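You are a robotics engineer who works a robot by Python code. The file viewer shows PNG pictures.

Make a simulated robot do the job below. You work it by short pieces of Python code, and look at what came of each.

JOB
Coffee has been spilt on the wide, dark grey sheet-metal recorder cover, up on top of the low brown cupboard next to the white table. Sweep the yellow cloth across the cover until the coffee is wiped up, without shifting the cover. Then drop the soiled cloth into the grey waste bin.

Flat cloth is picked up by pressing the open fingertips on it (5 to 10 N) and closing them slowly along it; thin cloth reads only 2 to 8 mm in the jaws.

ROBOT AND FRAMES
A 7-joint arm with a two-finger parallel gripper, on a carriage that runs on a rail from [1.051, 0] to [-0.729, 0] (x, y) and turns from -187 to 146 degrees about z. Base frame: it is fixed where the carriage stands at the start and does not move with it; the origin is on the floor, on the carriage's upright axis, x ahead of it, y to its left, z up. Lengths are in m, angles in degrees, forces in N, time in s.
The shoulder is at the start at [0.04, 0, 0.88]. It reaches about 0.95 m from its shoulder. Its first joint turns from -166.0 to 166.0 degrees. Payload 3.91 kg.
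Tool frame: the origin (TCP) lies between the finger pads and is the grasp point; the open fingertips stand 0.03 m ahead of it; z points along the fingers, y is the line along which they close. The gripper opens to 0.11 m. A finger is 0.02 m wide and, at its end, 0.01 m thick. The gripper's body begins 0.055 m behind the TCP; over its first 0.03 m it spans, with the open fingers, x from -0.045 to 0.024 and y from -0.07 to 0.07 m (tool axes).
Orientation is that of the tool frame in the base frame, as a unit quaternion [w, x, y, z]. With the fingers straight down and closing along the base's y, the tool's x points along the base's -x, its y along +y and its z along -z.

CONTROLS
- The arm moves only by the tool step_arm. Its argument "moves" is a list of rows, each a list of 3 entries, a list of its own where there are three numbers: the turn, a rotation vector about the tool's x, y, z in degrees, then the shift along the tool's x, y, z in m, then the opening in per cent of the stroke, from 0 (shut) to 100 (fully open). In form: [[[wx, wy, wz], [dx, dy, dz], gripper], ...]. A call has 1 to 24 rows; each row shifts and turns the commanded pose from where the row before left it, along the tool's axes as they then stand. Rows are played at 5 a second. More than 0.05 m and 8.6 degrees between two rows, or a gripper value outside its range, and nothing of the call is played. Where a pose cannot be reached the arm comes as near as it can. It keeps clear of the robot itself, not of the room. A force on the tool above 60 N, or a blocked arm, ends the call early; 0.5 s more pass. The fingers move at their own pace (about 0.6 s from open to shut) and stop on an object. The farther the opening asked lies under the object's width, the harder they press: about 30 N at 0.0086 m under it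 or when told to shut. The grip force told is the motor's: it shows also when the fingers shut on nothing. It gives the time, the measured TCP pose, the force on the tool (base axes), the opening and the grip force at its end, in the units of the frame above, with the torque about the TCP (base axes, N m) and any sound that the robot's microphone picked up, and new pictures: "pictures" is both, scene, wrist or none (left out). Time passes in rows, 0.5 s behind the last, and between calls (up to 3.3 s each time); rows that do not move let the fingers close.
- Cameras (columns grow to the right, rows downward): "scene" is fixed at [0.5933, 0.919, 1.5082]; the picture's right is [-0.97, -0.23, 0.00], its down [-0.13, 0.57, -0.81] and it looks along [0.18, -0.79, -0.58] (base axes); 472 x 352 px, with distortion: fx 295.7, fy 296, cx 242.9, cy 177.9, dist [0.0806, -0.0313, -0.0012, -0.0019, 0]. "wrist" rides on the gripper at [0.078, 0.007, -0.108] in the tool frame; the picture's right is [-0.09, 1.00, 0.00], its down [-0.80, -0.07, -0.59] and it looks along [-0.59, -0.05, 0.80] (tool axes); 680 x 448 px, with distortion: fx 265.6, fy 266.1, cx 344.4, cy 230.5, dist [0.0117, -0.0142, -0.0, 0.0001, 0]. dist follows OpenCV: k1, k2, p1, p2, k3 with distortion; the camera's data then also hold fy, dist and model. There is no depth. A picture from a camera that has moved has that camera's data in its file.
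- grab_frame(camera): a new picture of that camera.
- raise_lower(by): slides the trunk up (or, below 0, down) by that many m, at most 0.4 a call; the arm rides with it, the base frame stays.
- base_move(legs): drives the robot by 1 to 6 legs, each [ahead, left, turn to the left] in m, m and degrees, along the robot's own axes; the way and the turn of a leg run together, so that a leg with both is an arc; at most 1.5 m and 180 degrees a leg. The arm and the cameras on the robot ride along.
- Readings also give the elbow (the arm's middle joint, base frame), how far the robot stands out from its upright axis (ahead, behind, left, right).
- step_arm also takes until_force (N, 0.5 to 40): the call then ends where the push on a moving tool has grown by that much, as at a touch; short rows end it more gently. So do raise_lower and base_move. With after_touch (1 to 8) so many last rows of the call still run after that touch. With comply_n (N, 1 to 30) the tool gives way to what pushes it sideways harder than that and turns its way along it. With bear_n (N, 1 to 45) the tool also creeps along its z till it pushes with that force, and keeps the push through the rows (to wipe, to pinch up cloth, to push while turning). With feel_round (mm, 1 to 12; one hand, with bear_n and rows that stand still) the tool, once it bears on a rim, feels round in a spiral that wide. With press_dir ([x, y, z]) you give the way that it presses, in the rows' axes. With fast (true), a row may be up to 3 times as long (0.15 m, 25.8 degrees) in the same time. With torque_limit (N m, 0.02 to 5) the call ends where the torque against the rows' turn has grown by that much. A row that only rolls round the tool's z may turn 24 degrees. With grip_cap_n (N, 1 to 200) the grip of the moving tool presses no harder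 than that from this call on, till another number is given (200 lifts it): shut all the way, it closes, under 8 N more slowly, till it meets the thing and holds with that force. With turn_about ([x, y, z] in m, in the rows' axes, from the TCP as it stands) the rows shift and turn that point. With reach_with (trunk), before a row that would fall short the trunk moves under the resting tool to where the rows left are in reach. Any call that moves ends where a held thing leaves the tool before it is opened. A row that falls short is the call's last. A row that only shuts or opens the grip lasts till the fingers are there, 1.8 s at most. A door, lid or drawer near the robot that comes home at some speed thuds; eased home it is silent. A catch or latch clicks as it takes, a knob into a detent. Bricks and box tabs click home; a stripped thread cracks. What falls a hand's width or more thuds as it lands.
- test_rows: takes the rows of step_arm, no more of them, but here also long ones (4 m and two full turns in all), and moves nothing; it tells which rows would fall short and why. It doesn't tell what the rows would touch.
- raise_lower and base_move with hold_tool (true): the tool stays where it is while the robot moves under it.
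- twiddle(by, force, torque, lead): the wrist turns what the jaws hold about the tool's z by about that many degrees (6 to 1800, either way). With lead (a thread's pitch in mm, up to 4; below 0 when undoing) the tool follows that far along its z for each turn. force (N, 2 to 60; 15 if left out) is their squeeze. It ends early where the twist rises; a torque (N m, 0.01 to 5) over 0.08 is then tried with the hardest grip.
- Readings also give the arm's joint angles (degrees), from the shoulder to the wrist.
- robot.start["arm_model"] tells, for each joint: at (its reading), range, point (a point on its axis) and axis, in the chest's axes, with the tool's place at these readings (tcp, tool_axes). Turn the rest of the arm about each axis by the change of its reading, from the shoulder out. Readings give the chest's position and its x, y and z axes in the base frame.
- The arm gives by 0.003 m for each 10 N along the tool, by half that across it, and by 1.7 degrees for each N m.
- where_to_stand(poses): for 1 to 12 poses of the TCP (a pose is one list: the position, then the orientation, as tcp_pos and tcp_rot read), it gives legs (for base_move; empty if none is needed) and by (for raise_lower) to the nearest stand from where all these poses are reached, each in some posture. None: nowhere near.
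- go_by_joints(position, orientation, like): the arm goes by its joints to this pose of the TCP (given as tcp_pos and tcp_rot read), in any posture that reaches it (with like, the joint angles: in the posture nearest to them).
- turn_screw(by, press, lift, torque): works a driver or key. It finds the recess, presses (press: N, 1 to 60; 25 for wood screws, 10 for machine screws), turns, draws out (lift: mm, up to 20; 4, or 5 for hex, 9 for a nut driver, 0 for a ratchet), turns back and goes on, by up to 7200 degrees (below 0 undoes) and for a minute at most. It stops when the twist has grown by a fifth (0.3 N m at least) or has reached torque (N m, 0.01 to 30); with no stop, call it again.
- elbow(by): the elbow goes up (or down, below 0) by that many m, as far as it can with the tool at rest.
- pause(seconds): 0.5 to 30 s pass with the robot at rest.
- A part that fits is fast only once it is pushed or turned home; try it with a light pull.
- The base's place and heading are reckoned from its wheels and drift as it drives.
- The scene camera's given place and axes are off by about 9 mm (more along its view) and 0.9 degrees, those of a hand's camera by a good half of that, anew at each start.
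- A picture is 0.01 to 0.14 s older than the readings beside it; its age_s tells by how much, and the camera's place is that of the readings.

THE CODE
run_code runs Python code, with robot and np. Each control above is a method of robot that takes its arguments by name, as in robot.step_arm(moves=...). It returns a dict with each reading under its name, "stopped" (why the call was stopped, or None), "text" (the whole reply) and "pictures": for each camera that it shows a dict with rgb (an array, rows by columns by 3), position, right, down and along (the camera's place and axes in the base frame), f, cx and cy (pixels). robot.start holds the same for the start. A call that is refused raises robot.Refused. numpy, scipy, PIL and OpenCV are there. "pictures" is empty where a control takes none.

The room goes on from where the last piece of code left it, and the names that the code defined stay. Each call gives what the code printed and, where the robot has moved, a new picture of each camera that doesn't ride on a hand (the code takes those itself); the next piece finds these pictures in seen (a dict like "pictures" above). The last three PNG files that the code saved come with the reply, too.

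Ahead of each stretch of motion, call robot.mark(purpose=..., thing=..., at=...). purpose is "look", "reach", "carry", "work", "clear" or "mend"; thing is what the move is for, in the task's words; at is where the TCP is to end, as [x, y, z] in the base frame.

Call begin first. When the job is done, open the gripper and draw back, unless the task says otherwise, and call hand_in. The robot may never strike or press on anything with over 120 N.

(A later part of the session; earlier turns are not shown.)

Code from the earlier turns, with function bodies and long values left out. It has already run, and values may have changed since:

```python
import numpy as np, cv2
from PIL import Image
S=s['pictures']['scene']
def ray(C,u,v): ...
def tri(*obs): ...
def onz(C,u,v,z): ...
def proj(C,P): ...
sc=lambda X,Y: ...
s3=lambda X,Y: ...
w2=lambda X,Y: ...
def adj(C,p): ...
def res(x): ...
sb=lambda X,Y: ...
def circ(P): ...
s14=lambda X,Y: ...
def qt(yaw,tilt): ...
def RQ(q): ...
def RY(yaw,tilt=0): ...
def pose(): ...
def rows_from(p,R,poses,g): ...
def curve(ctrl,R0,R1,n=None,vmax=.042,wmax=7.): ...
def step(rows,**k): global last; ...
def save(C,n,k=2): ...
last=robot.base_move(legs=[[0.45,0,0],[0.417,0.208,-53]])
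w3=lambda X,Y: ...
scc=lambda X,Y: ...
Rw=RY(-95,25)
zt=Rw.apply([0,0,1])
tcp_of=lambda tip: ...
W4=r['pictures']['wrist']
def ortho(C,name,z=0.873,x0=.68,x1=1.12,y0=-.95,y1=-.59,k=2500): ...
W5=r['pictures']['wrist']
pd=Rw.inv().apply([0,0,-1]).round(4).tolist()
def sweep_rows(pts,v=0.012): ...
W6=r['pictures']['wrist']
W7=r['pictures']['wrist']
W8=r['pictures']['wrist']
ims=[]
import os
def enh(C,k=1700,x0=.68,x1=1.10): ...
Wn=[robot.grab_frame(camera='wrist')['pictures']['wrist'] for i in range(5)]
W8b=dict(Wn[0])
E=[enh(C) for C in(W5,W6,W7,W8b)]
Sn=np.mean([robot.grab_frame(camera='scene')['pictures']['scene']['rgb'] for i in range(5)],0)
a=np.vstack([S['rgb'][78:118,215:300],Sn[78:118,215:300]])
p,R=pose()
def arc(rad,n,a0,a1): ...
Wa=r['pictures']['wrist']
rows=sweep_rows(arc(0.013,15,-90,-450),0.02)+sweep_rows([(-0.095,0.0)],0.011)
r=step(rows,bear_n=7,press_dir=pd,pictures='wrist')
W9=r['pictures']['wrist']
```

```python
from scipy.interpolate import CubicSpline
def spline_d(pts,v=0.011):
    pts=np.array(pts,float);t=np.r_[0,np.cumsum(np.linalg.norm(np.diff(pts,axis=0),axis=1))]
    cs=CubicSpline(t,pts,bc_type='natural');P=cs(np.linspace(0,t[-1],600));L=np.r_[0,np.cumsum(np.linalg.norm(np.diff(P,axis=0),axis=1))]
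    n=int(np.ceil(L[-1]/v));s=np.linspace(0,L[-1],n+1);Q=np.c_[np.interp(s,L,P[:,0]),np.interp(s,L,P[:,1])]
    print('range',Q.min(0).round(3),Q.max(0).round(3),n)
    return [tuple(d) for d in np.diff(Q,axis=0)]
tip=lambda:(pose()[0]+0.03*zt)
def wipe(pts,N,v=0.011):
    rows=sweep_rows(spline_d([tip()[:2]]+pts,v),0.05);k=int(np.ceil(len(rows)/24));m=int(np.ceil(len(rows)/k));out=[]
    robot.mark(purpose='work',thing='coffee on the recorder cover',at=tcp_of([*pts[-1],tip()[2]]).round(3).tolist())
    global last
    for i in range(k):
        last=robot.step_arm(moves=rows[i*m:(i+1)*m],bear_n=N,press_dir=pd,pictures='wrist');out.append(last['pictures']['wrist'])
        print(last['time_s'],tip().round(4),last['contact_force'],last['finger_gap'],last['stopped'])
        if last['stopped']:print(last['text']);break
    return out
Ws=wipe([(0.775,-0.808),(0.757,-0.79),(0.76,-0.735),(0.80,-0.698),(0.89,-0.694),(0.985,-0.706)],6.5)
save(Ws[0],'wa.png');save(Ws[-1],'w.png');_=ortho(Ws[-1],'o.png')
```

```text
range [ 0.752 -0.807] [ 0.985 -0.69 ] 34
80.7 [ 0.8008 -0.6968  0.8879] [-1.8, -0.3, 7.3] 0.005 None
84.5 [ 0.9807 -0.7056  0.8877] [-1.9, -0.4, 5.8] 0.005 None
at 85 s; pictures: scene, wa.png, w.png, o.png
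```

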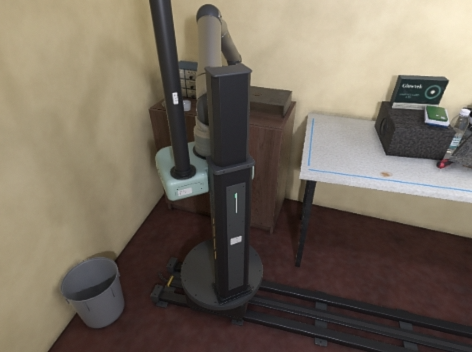

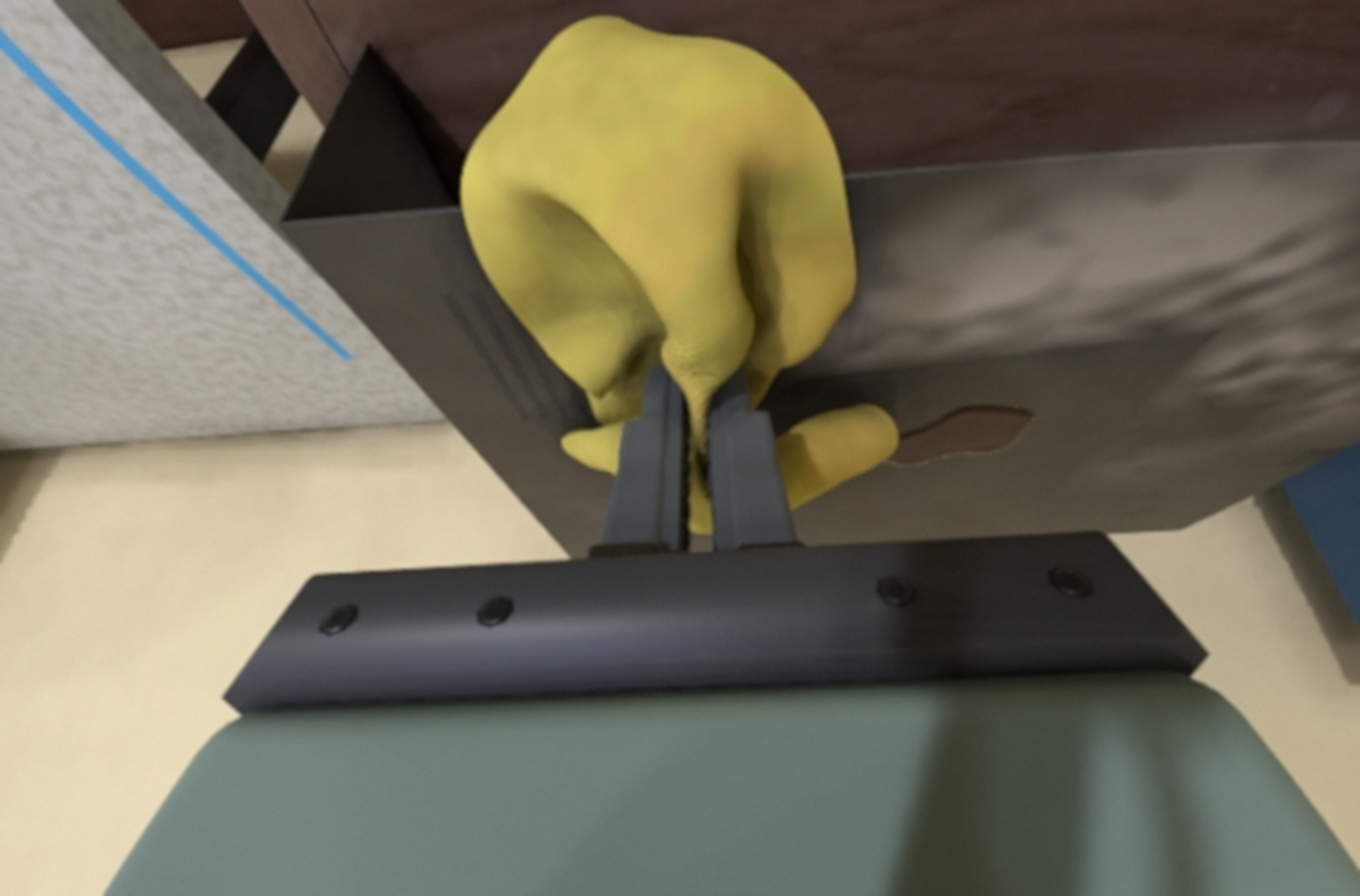

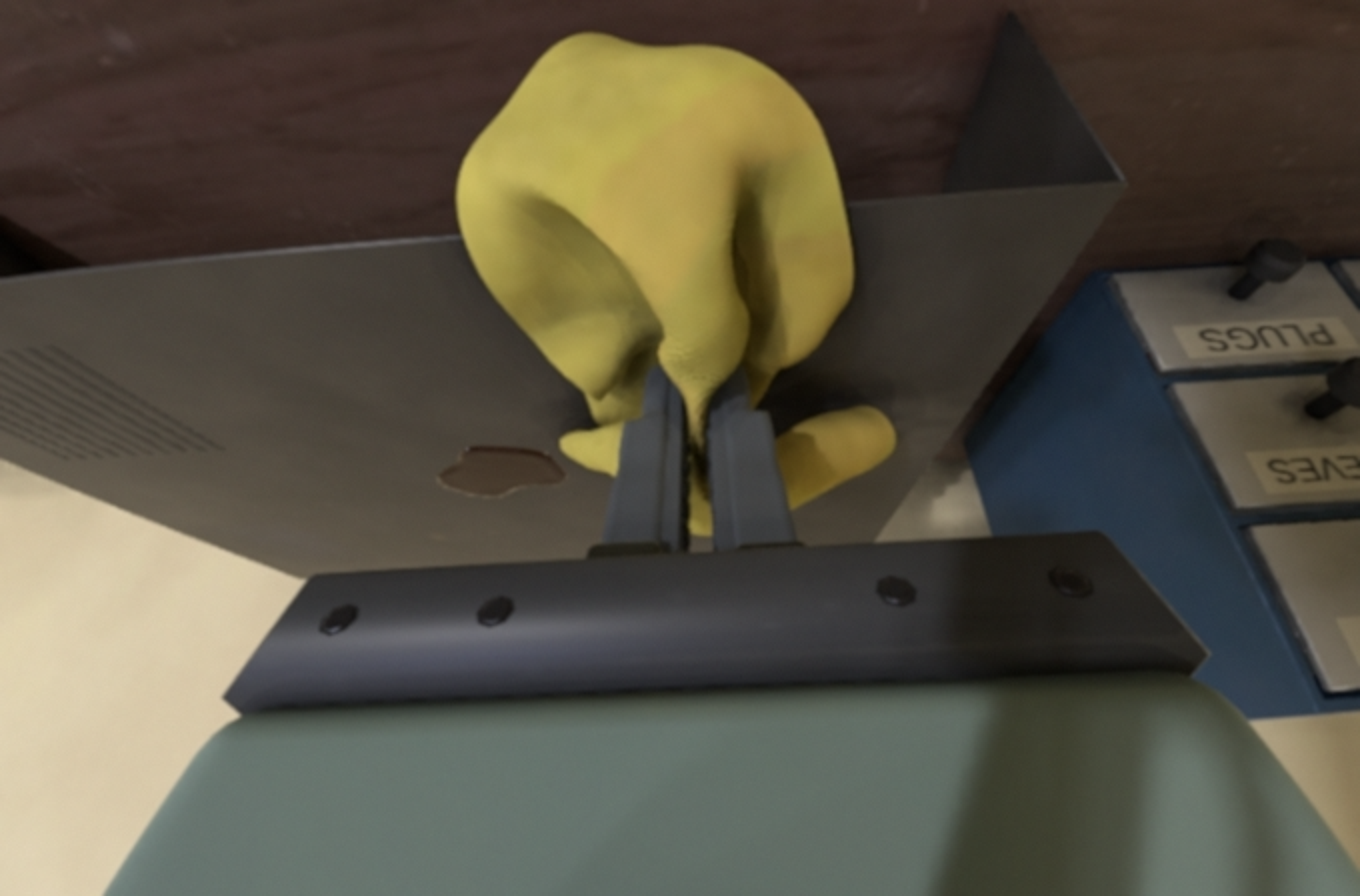

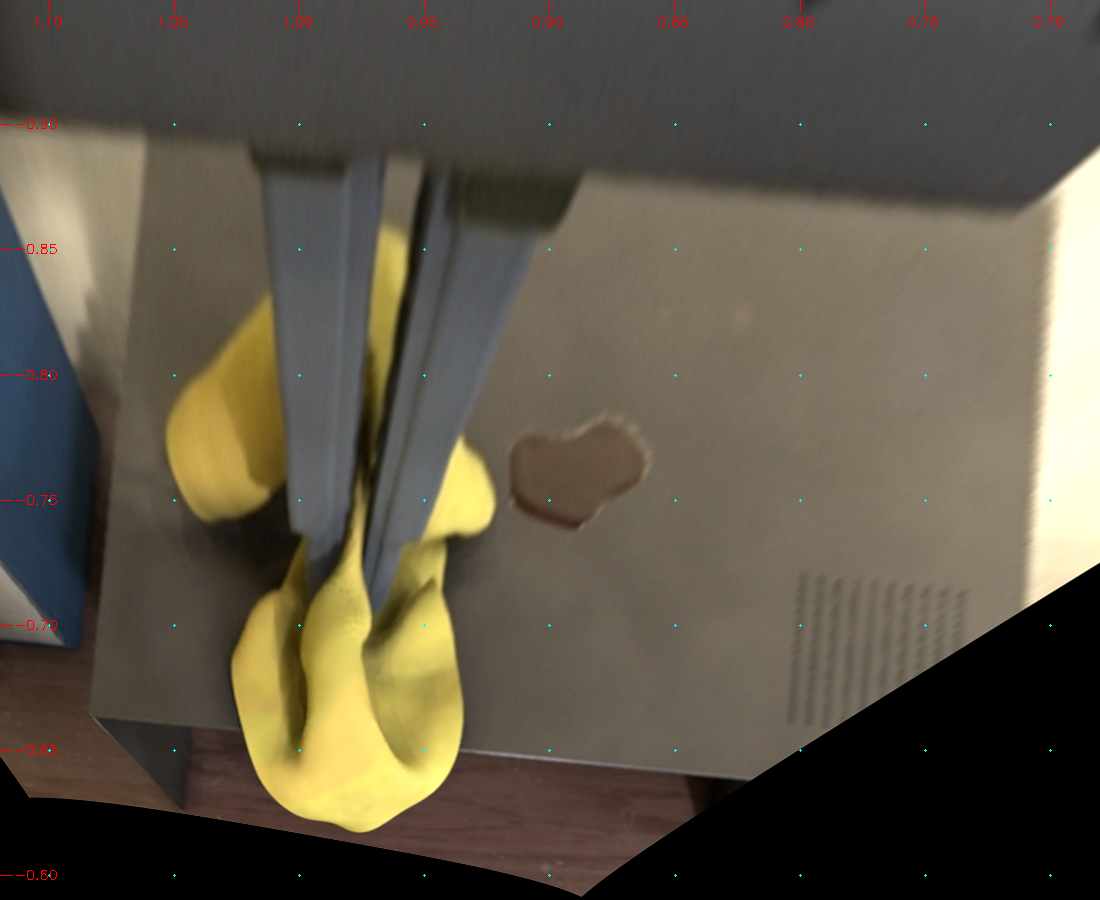

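```python
def avg(cam,n=5):
    L=[robot.grab_frame(camera=cam)['pictures'][cam] for i in range(n)];D=dict(L[0]);D['rgb']=np.mean([w['rgb'] for w in L],0).astype('u1');return D
W10=avg('wrist')
Image.fromarray(np.clip((W10['rgb'][70:300,0:580].astype(float)-35)*3,0,255).astype('u1')).resize((int(580*2.4),int(230*2.4)),Image.BICUBIC).save('z.png')
Image.fromarray(np.clip((W10['rgb'][205:265,205:300].astype(float)-25)*2.6,0,255).astype('u1')).resize((95*12,60*12),Image.BICUBIC).save('z2.png')
Sn=avg('scene')['rgb']
a=np.vstack([S['rgb'][78:118,215:300],Sn[78:118,215:300]])
Image.fromarray(np.clip(a*1.6,0,255).astype('u1')).resize((85*12,80*12),Image.BICUBIC).save('s.png')
```

```text
at 85 s; pictures: z.png, z2.png, s.png
```

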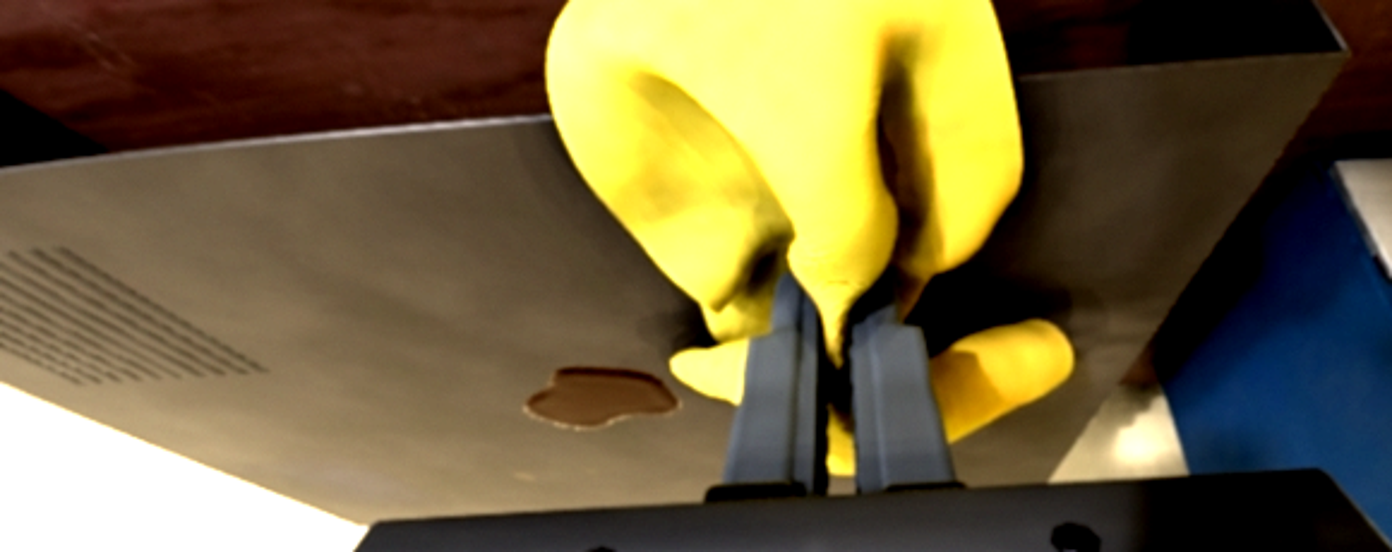

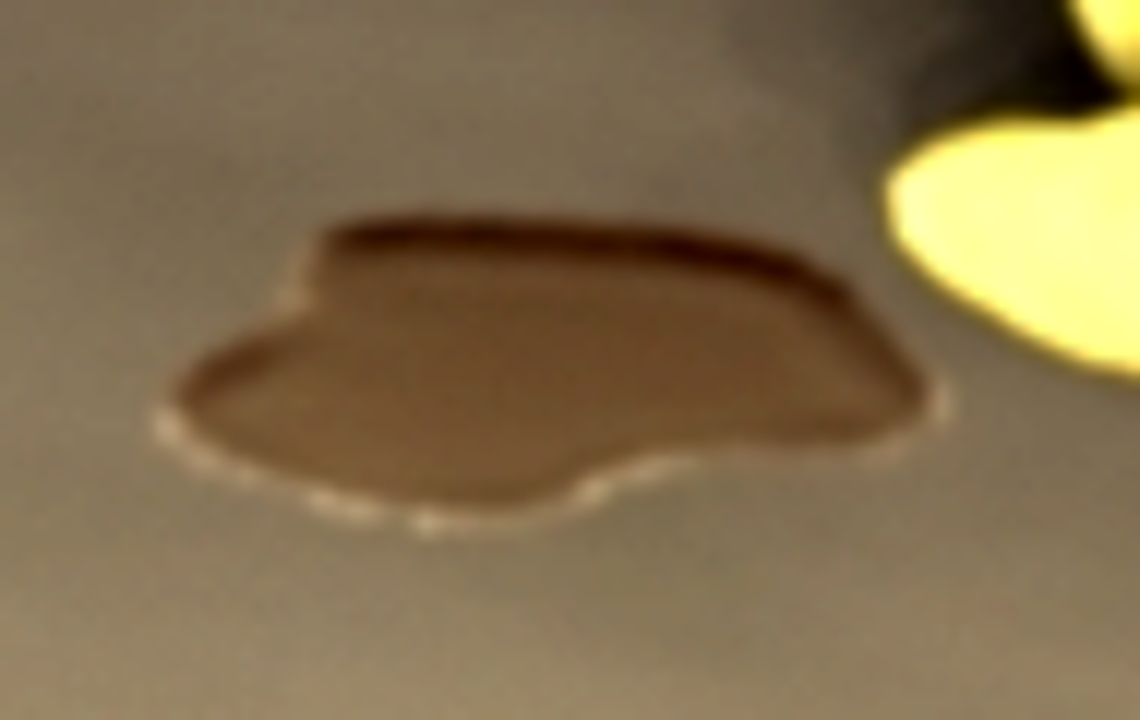

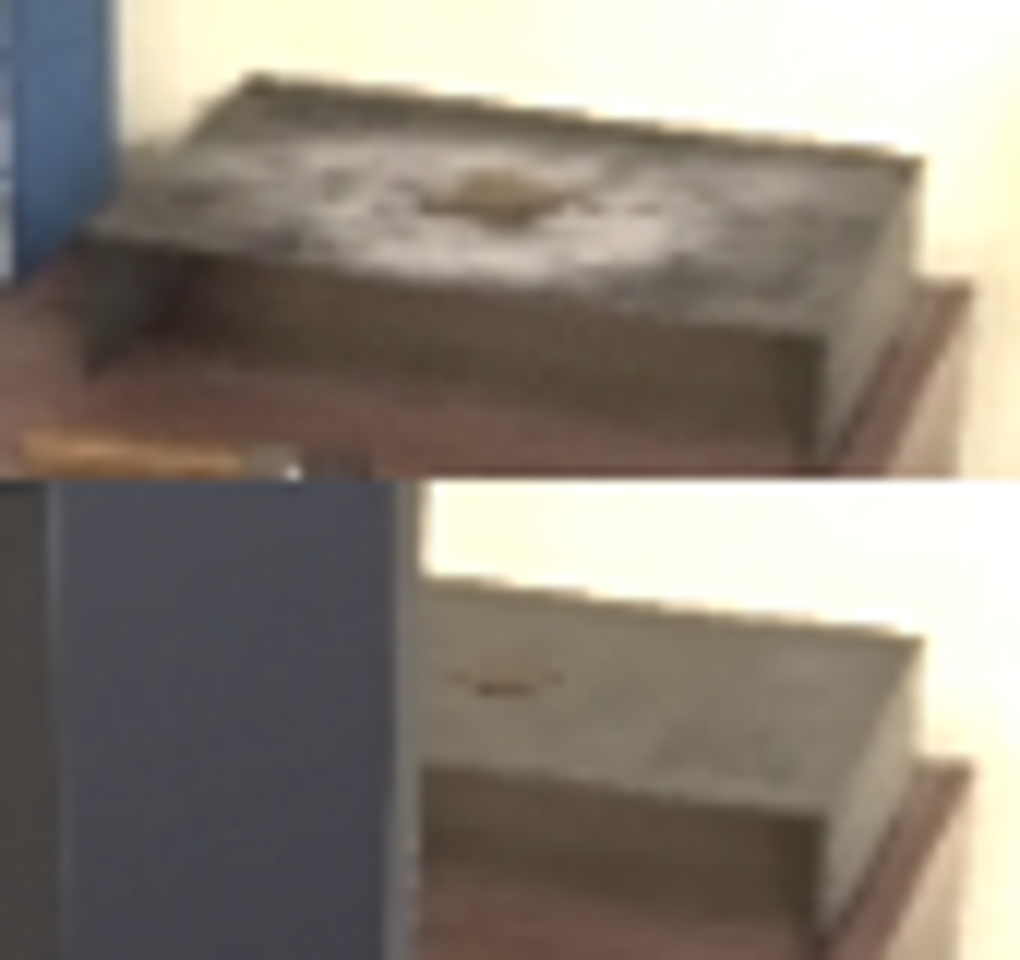

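```python
Ws=wipe([(1.012,-0.745),(1.012,-0.80),(0.965,-0.81),(0.893,-0.768)],6.5)
robot.mark(purpose='work',thing='coffee on the recorder cover',at=pose()[0].round(3).tolist())
last=robot.step_arm(moves=[[[0,0,0],[0,0,0],0]]*8,bear_n=11,press_dir=pd);print(tip().round(4),last['contact_force'],last.get('mean force'))
last=robot.pause(seconds=6);print(tip().round(4),last['contact_force'],last.get('mean force'))
Wa=robot.grab_frame(camera='wrist')['pictures']['wrist'];save(Wa,'w.png');_=ortho(Wa,'o.png')
```

```text
range [ 0.893 -0.811] [ 1.019 -0.706] 23
89.9 [ 0.8965 -0.7685  0.8873] [-0.3, -1.6, 6.3] 0.005 None
[ 0.8948 -0.7682  0.8865] [0.7, -1.6, 10.7] [1.02, -1.27, 9.64]
[ 0.8947 -0.7684  0.8865] [0.3, 0.1, 11.2] [0.61, -0.1, 10.77]
at 98 s; pictures: scene, w.png, o.png
```

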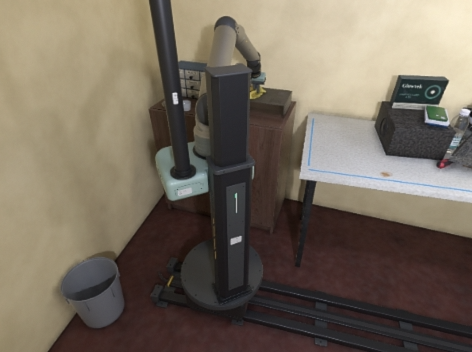

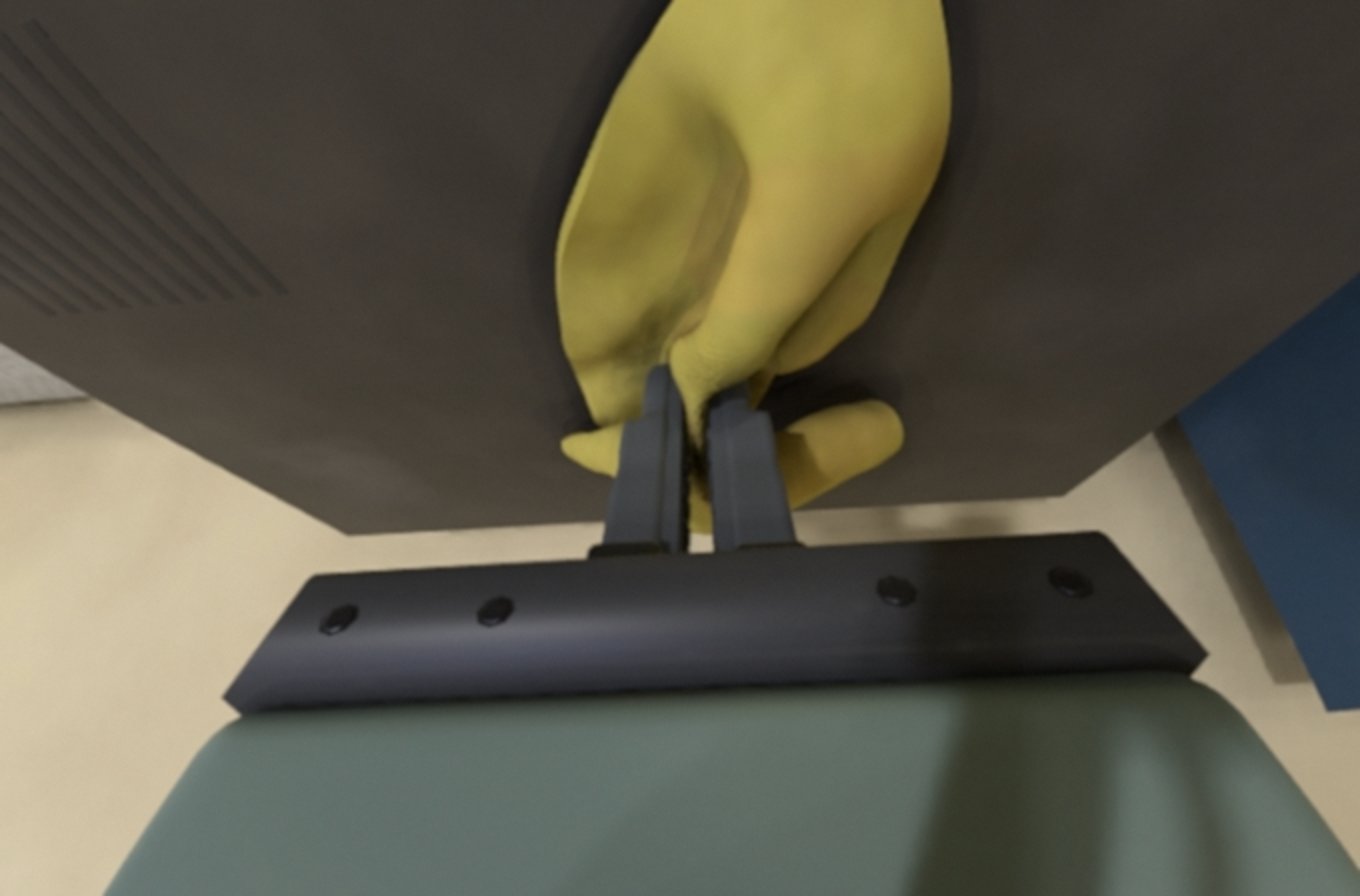

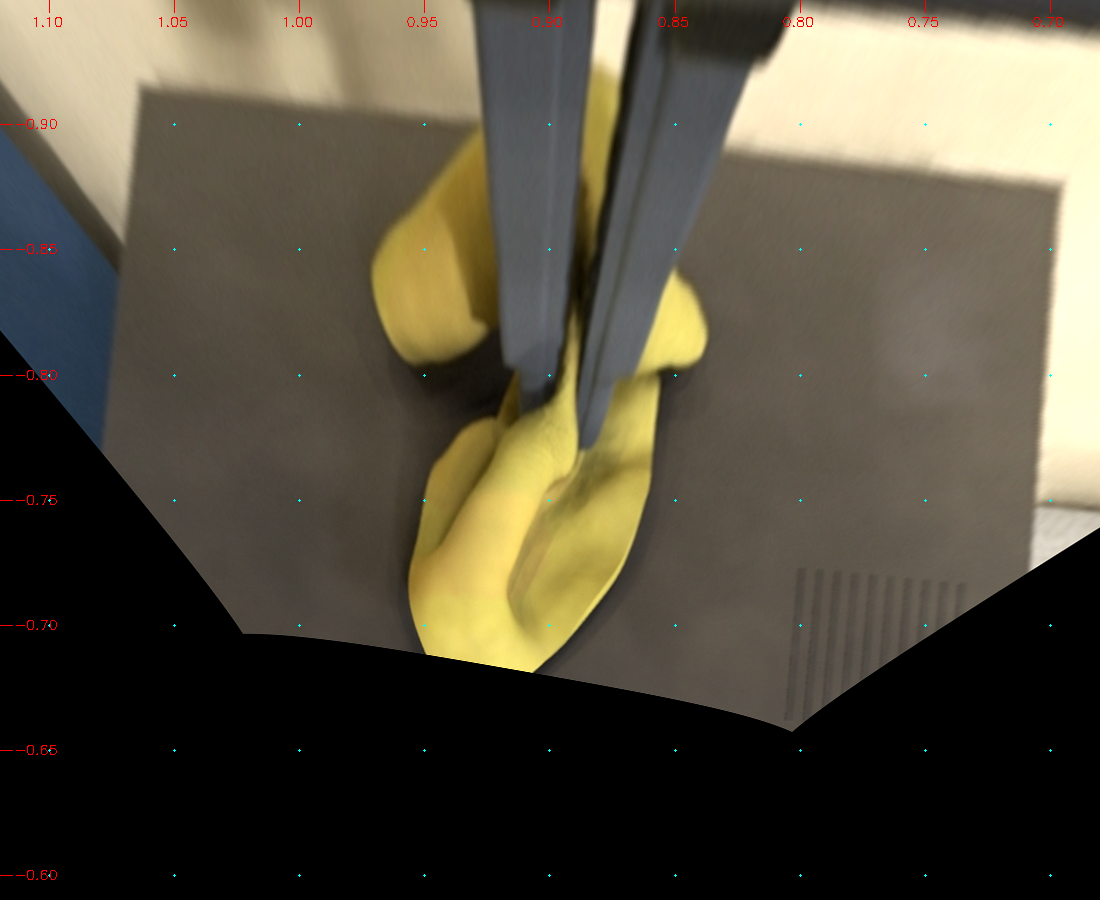

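```python
p,R=pose()
robot.mark(purpose='work',thing='coffee on the recorder cover',at=(p+[-0.04,0,0]).round(3).tolist())
last=robot.step_arm(moves=sweep_rows([(0.03,-0.002),(-0.06,0),(0.06,-0.004),(-0.07,0)],0.0105),bear_n=11,press_dir=pd);print(tip().round(4),last['contact_force'],last['stopped'])
Ws=wipe([(0.80,-0.81),(0.76,-0.835),(0.738,-0.828),(0.745,-0.80)],6.5,0.009)
save(Ws[-1],'w.png');_=ortho(Ws[-1],'o.png')
```

```text
[ 0.8555 -0.7759  0.8875] [2.7, -0.4, 10.7] None
range [ 0.737 -0.835] [ 0.855 -0.776] 19
106.7 [ 0.7427 -0.801   0.8872] [-0.6, -2.4, 7.5] 0.005 None
at 107 s; pictures: scene, w.png, o.png
```

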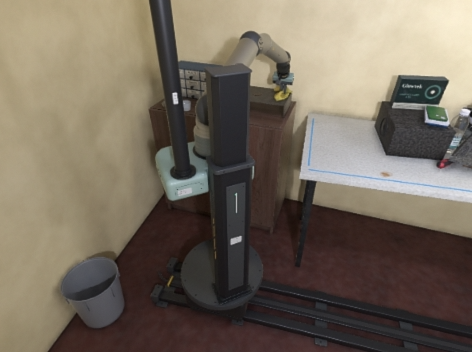

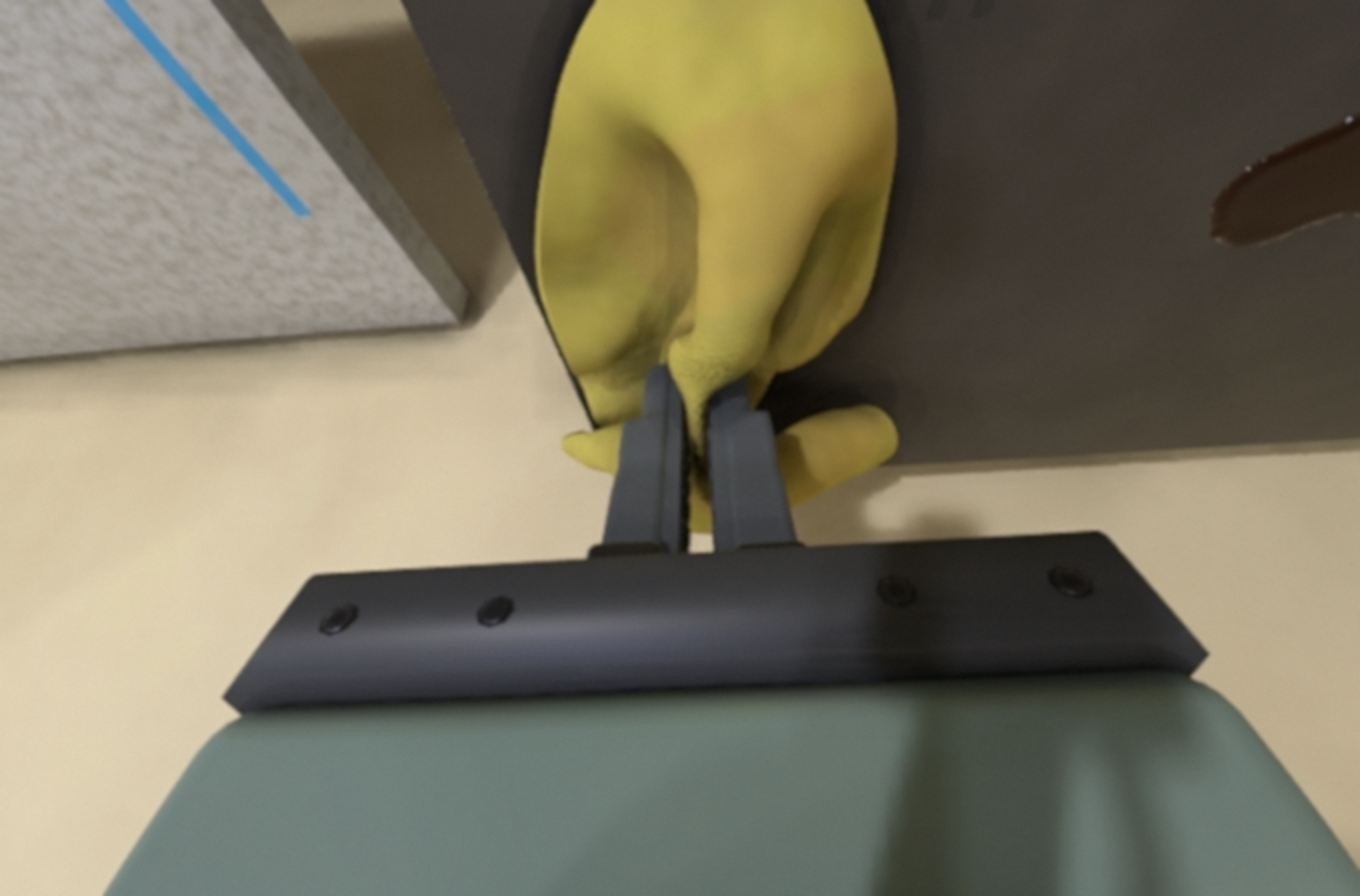

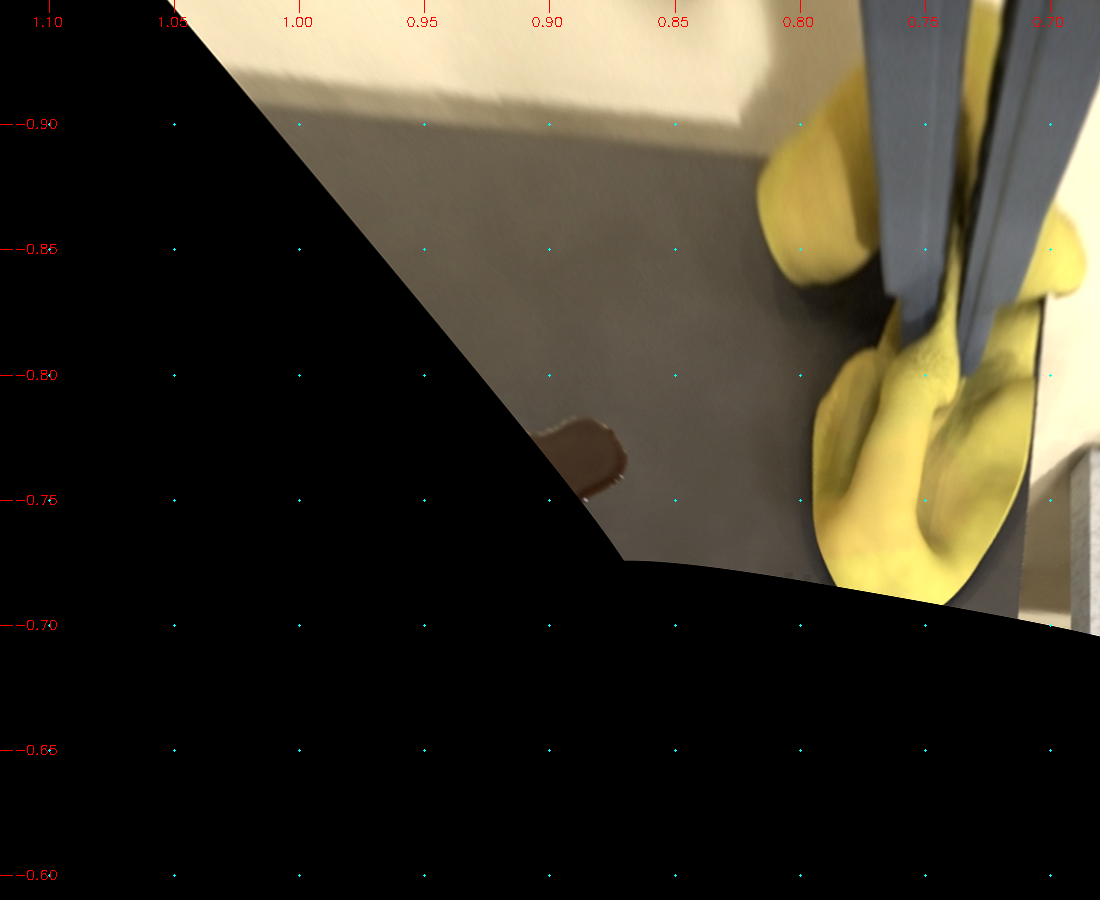

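```python
print('drawer back-left',onz(W8,998/2,388/2,.803),'front-left',onz(W8,1185/2,125/2,.803))
p,R=pose()
print(robot.test_rows(moves=rows_from(p,R,[(tcp_of([x,y,.887]),Rw) for x,y in[(0.80,-0.838),(0.92,-0.848),(1.015,-0.845)]],0))['text'])
Ws=wipe([(0.79,-0.832),(0.86,-0.845),(0.93,-0.848),(1.018,-0.843)],6.5,0.0125)
save(Ws[-1],'w.png');_=ortho(Ws[-1],'o.png')
```

```text
drawer back-left [ 1.1419 -0.919   0.803 ] front-left [ 1.1536 -0.7702  0.803 ]
every row is in reach
range [ 0.743 -0.848] [ 1.018 -0.801] 23
111.7 [ 1.0174 -0.8403  0.8867] [-2.1, 0.3, 7.2] 0.005 None
at 112 s; pictures: scene, w.png, o.png
```

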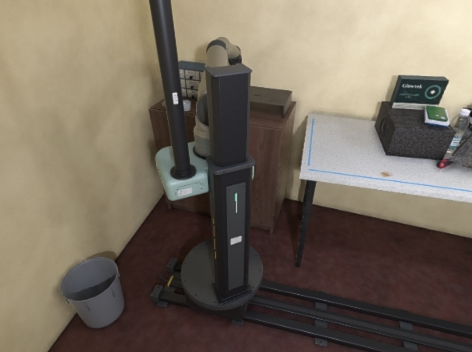

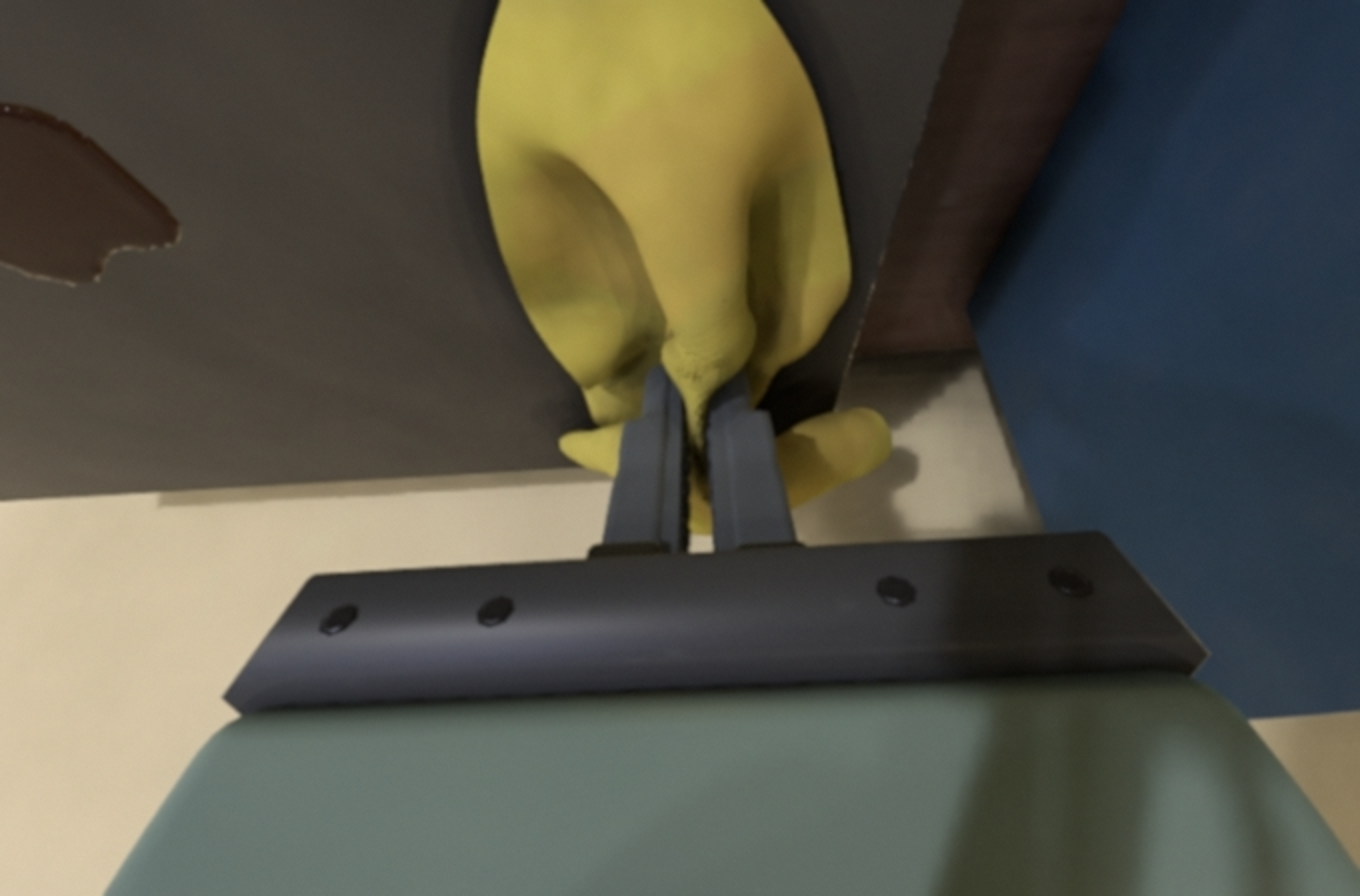

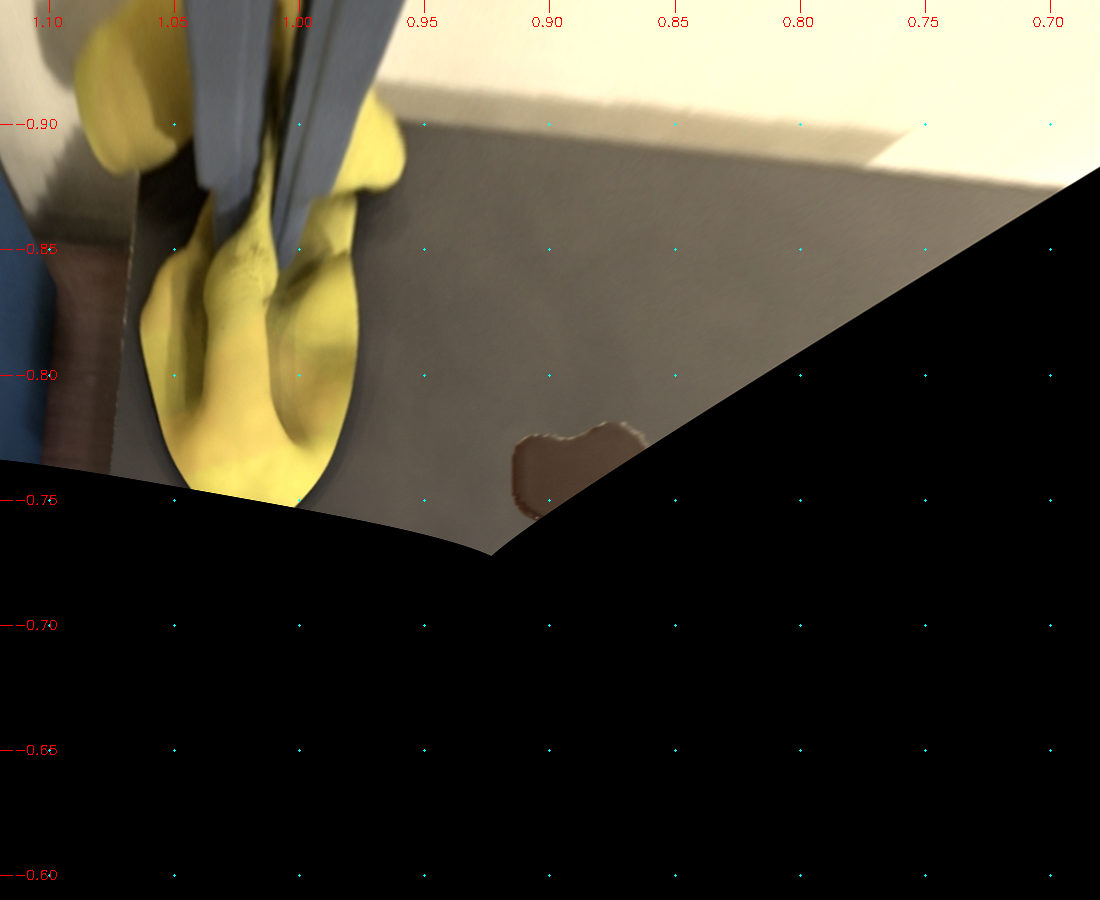

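```python
W12=avg('wrist')
L=[('W5',W5),('W6',W6),('W7',W7),('W8',W8),('W9',W9),('W10',W10),('soak',Wa),('now',W12)]
T=[]
for n,C in L:
    a=cv2.GaussianBlur(C['rgb'].astype('f4'),(0,0),1.2)[0:270,170:480]
    m=(a[...,0]>80)&(a[...,2]/a[...,0]<0.58)&(a[...,1]/a[...,0]>.7)
    m=cv2.erode(m.astype('u1'),np.ones((5,5)))>0
    g=a[...,1]/a[...,0]
    print(n,m.sum(),'G/R',g[m].mean().round(4),np.percentile(g[m],[5,50,95]).round(3))
    v=np.clip((0.95-g)/0.17*255,0,255).astype('u1');v=cv2.applyColorMap(v,cv2.COLORMAP_JET)[...,::-1].copy();v[~m]=0
    cv2.putText(v,n,(5,20),0,.6,(255,255,255));T.append(v)
Image.fromarray(np.vstack([np.hstack(T[:4]),np.hstack(T[4:])])).save('cmp.png')
Image.fromarray(np.clip((W12['rgb'][30:170,0:130].astype(float)-15)*2.8,0,255).astype('u1')).resize((130*7,140*7),Image.BICUBIC).save('z2.png')
```

```text
W5 27875 G/R 0.9052 [0.867 0.909 0.925]
W6 26510 G/R 0.8966 [0.842 0.908 0.921]
W7 30243 G/R 0.9016 [0.835 0.912 0.927]
W8 27978 G/R 0.8925 [0.828 0.904 0.923]
W9 31439 G/R 0.8965 [0.831 0.908 0.926]
W10 26204 G/R 0.8918 [0.84  0.901 0.923]
soak 30781 G/R 0.892 [0.831 0.901 0.926]
now 28151 G/R 0.881 [0.827 0.88  0.923]
at 112 s; pictures: cmp.png, z2.png
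```

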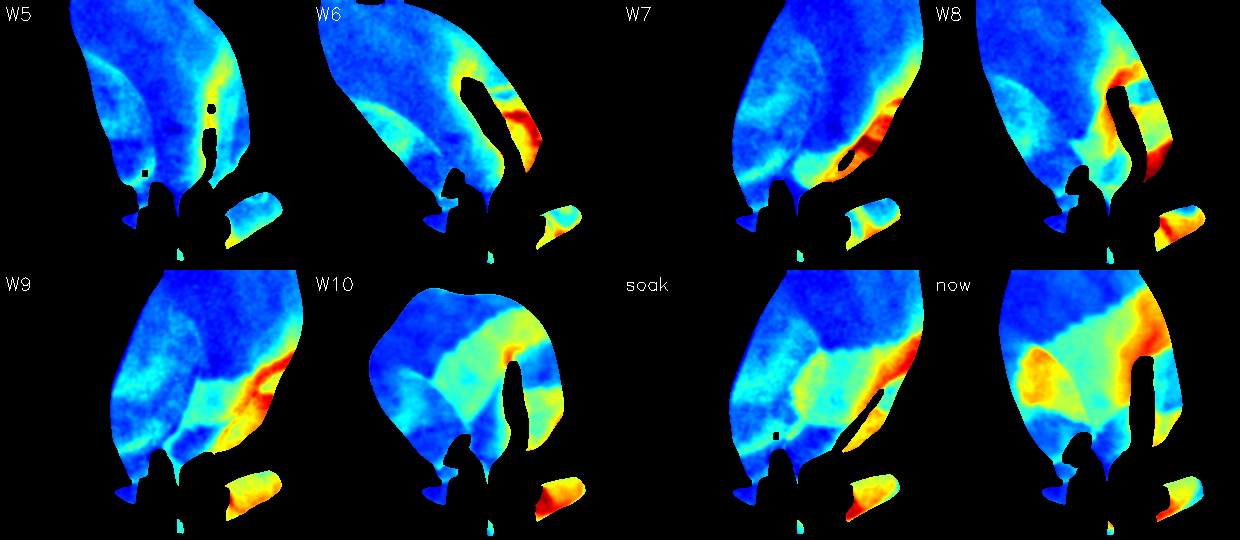

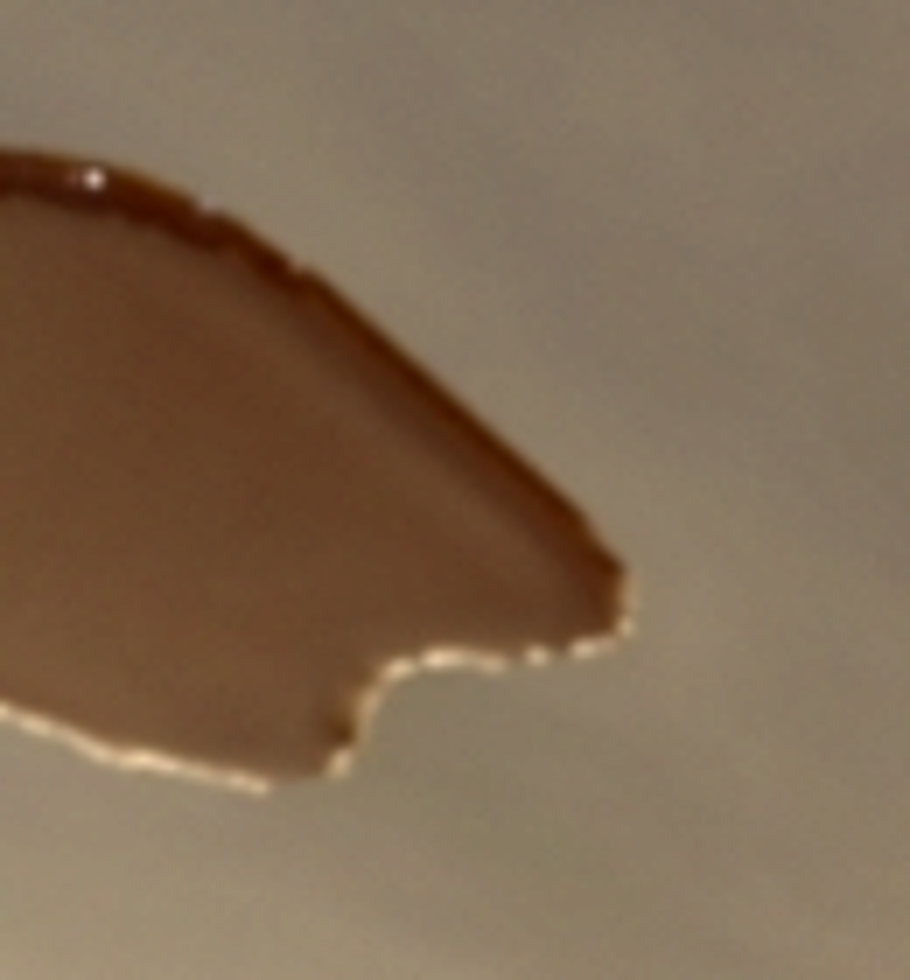

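```python
p,R=pose()
goal=np.array([1.0,-0.50,1.02])
path=curve([p,p+[-0.01,0.01,0.13],[1.0,-0.72,1.03],goal],R,RY(-82,22),vmax=.04)
rows=rows_from(p,R,path,0);print(len(rows),robot.test_rows(moves=rows)['text'])
robot.mark(purpose='carry',thing='soiled yellow cloth',at=goal.tolist())
r=step(rows);W13=avg('wrist');save(W13,'w.png');_=ortho(W13,'o.png')
Sn=avg('scene')['rgb']
a=np.vstack([S['rgb'][78:118,215:300],Sn[78:118,215:300]])
Image.fromarray(np.clip(a*1.6,0,255).astype('u1')).resize((85*12,80*12),Image.BICUBIC).save('s.png')
```

```text
12 every row is in reach
time_s: 115.3
tcp_pos: [1.0009, -0.5023, 1.0185]
tcp_rot: [0.145, 0.644, 0.74, -0.125]
contact_force: [0.4, -0.4, 0.1]
wrist_torque: [0.02, 0.0, -0.12]
finger_gap: 0.005
grasp_force: 27.6
joint angles: [12.3, 13.3, -17.0, 122.8, 9.3, 22.7, -6.8]
elbow: [0.9641, -0.146, 1.4406]
joints allow a turn about the tool's z of: [230.0, -230.0]
trunk travel left (down, up): [-0.522, 0.068]
robot x, y, heading: [0.8977, -0.0026, -52.9]
stands out: [0.49, 1.203, 0.359, 1.537]
chest position: [0.8993, 0.0003, 1.0771]
chest axes: [[0.604, -0.797, -0.0001], [0.797, 0.604, 0.0001], [0.0, -0.0001, 1.0]]
at 116 s; pictures: scene, w.png, o.png, s.png
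```

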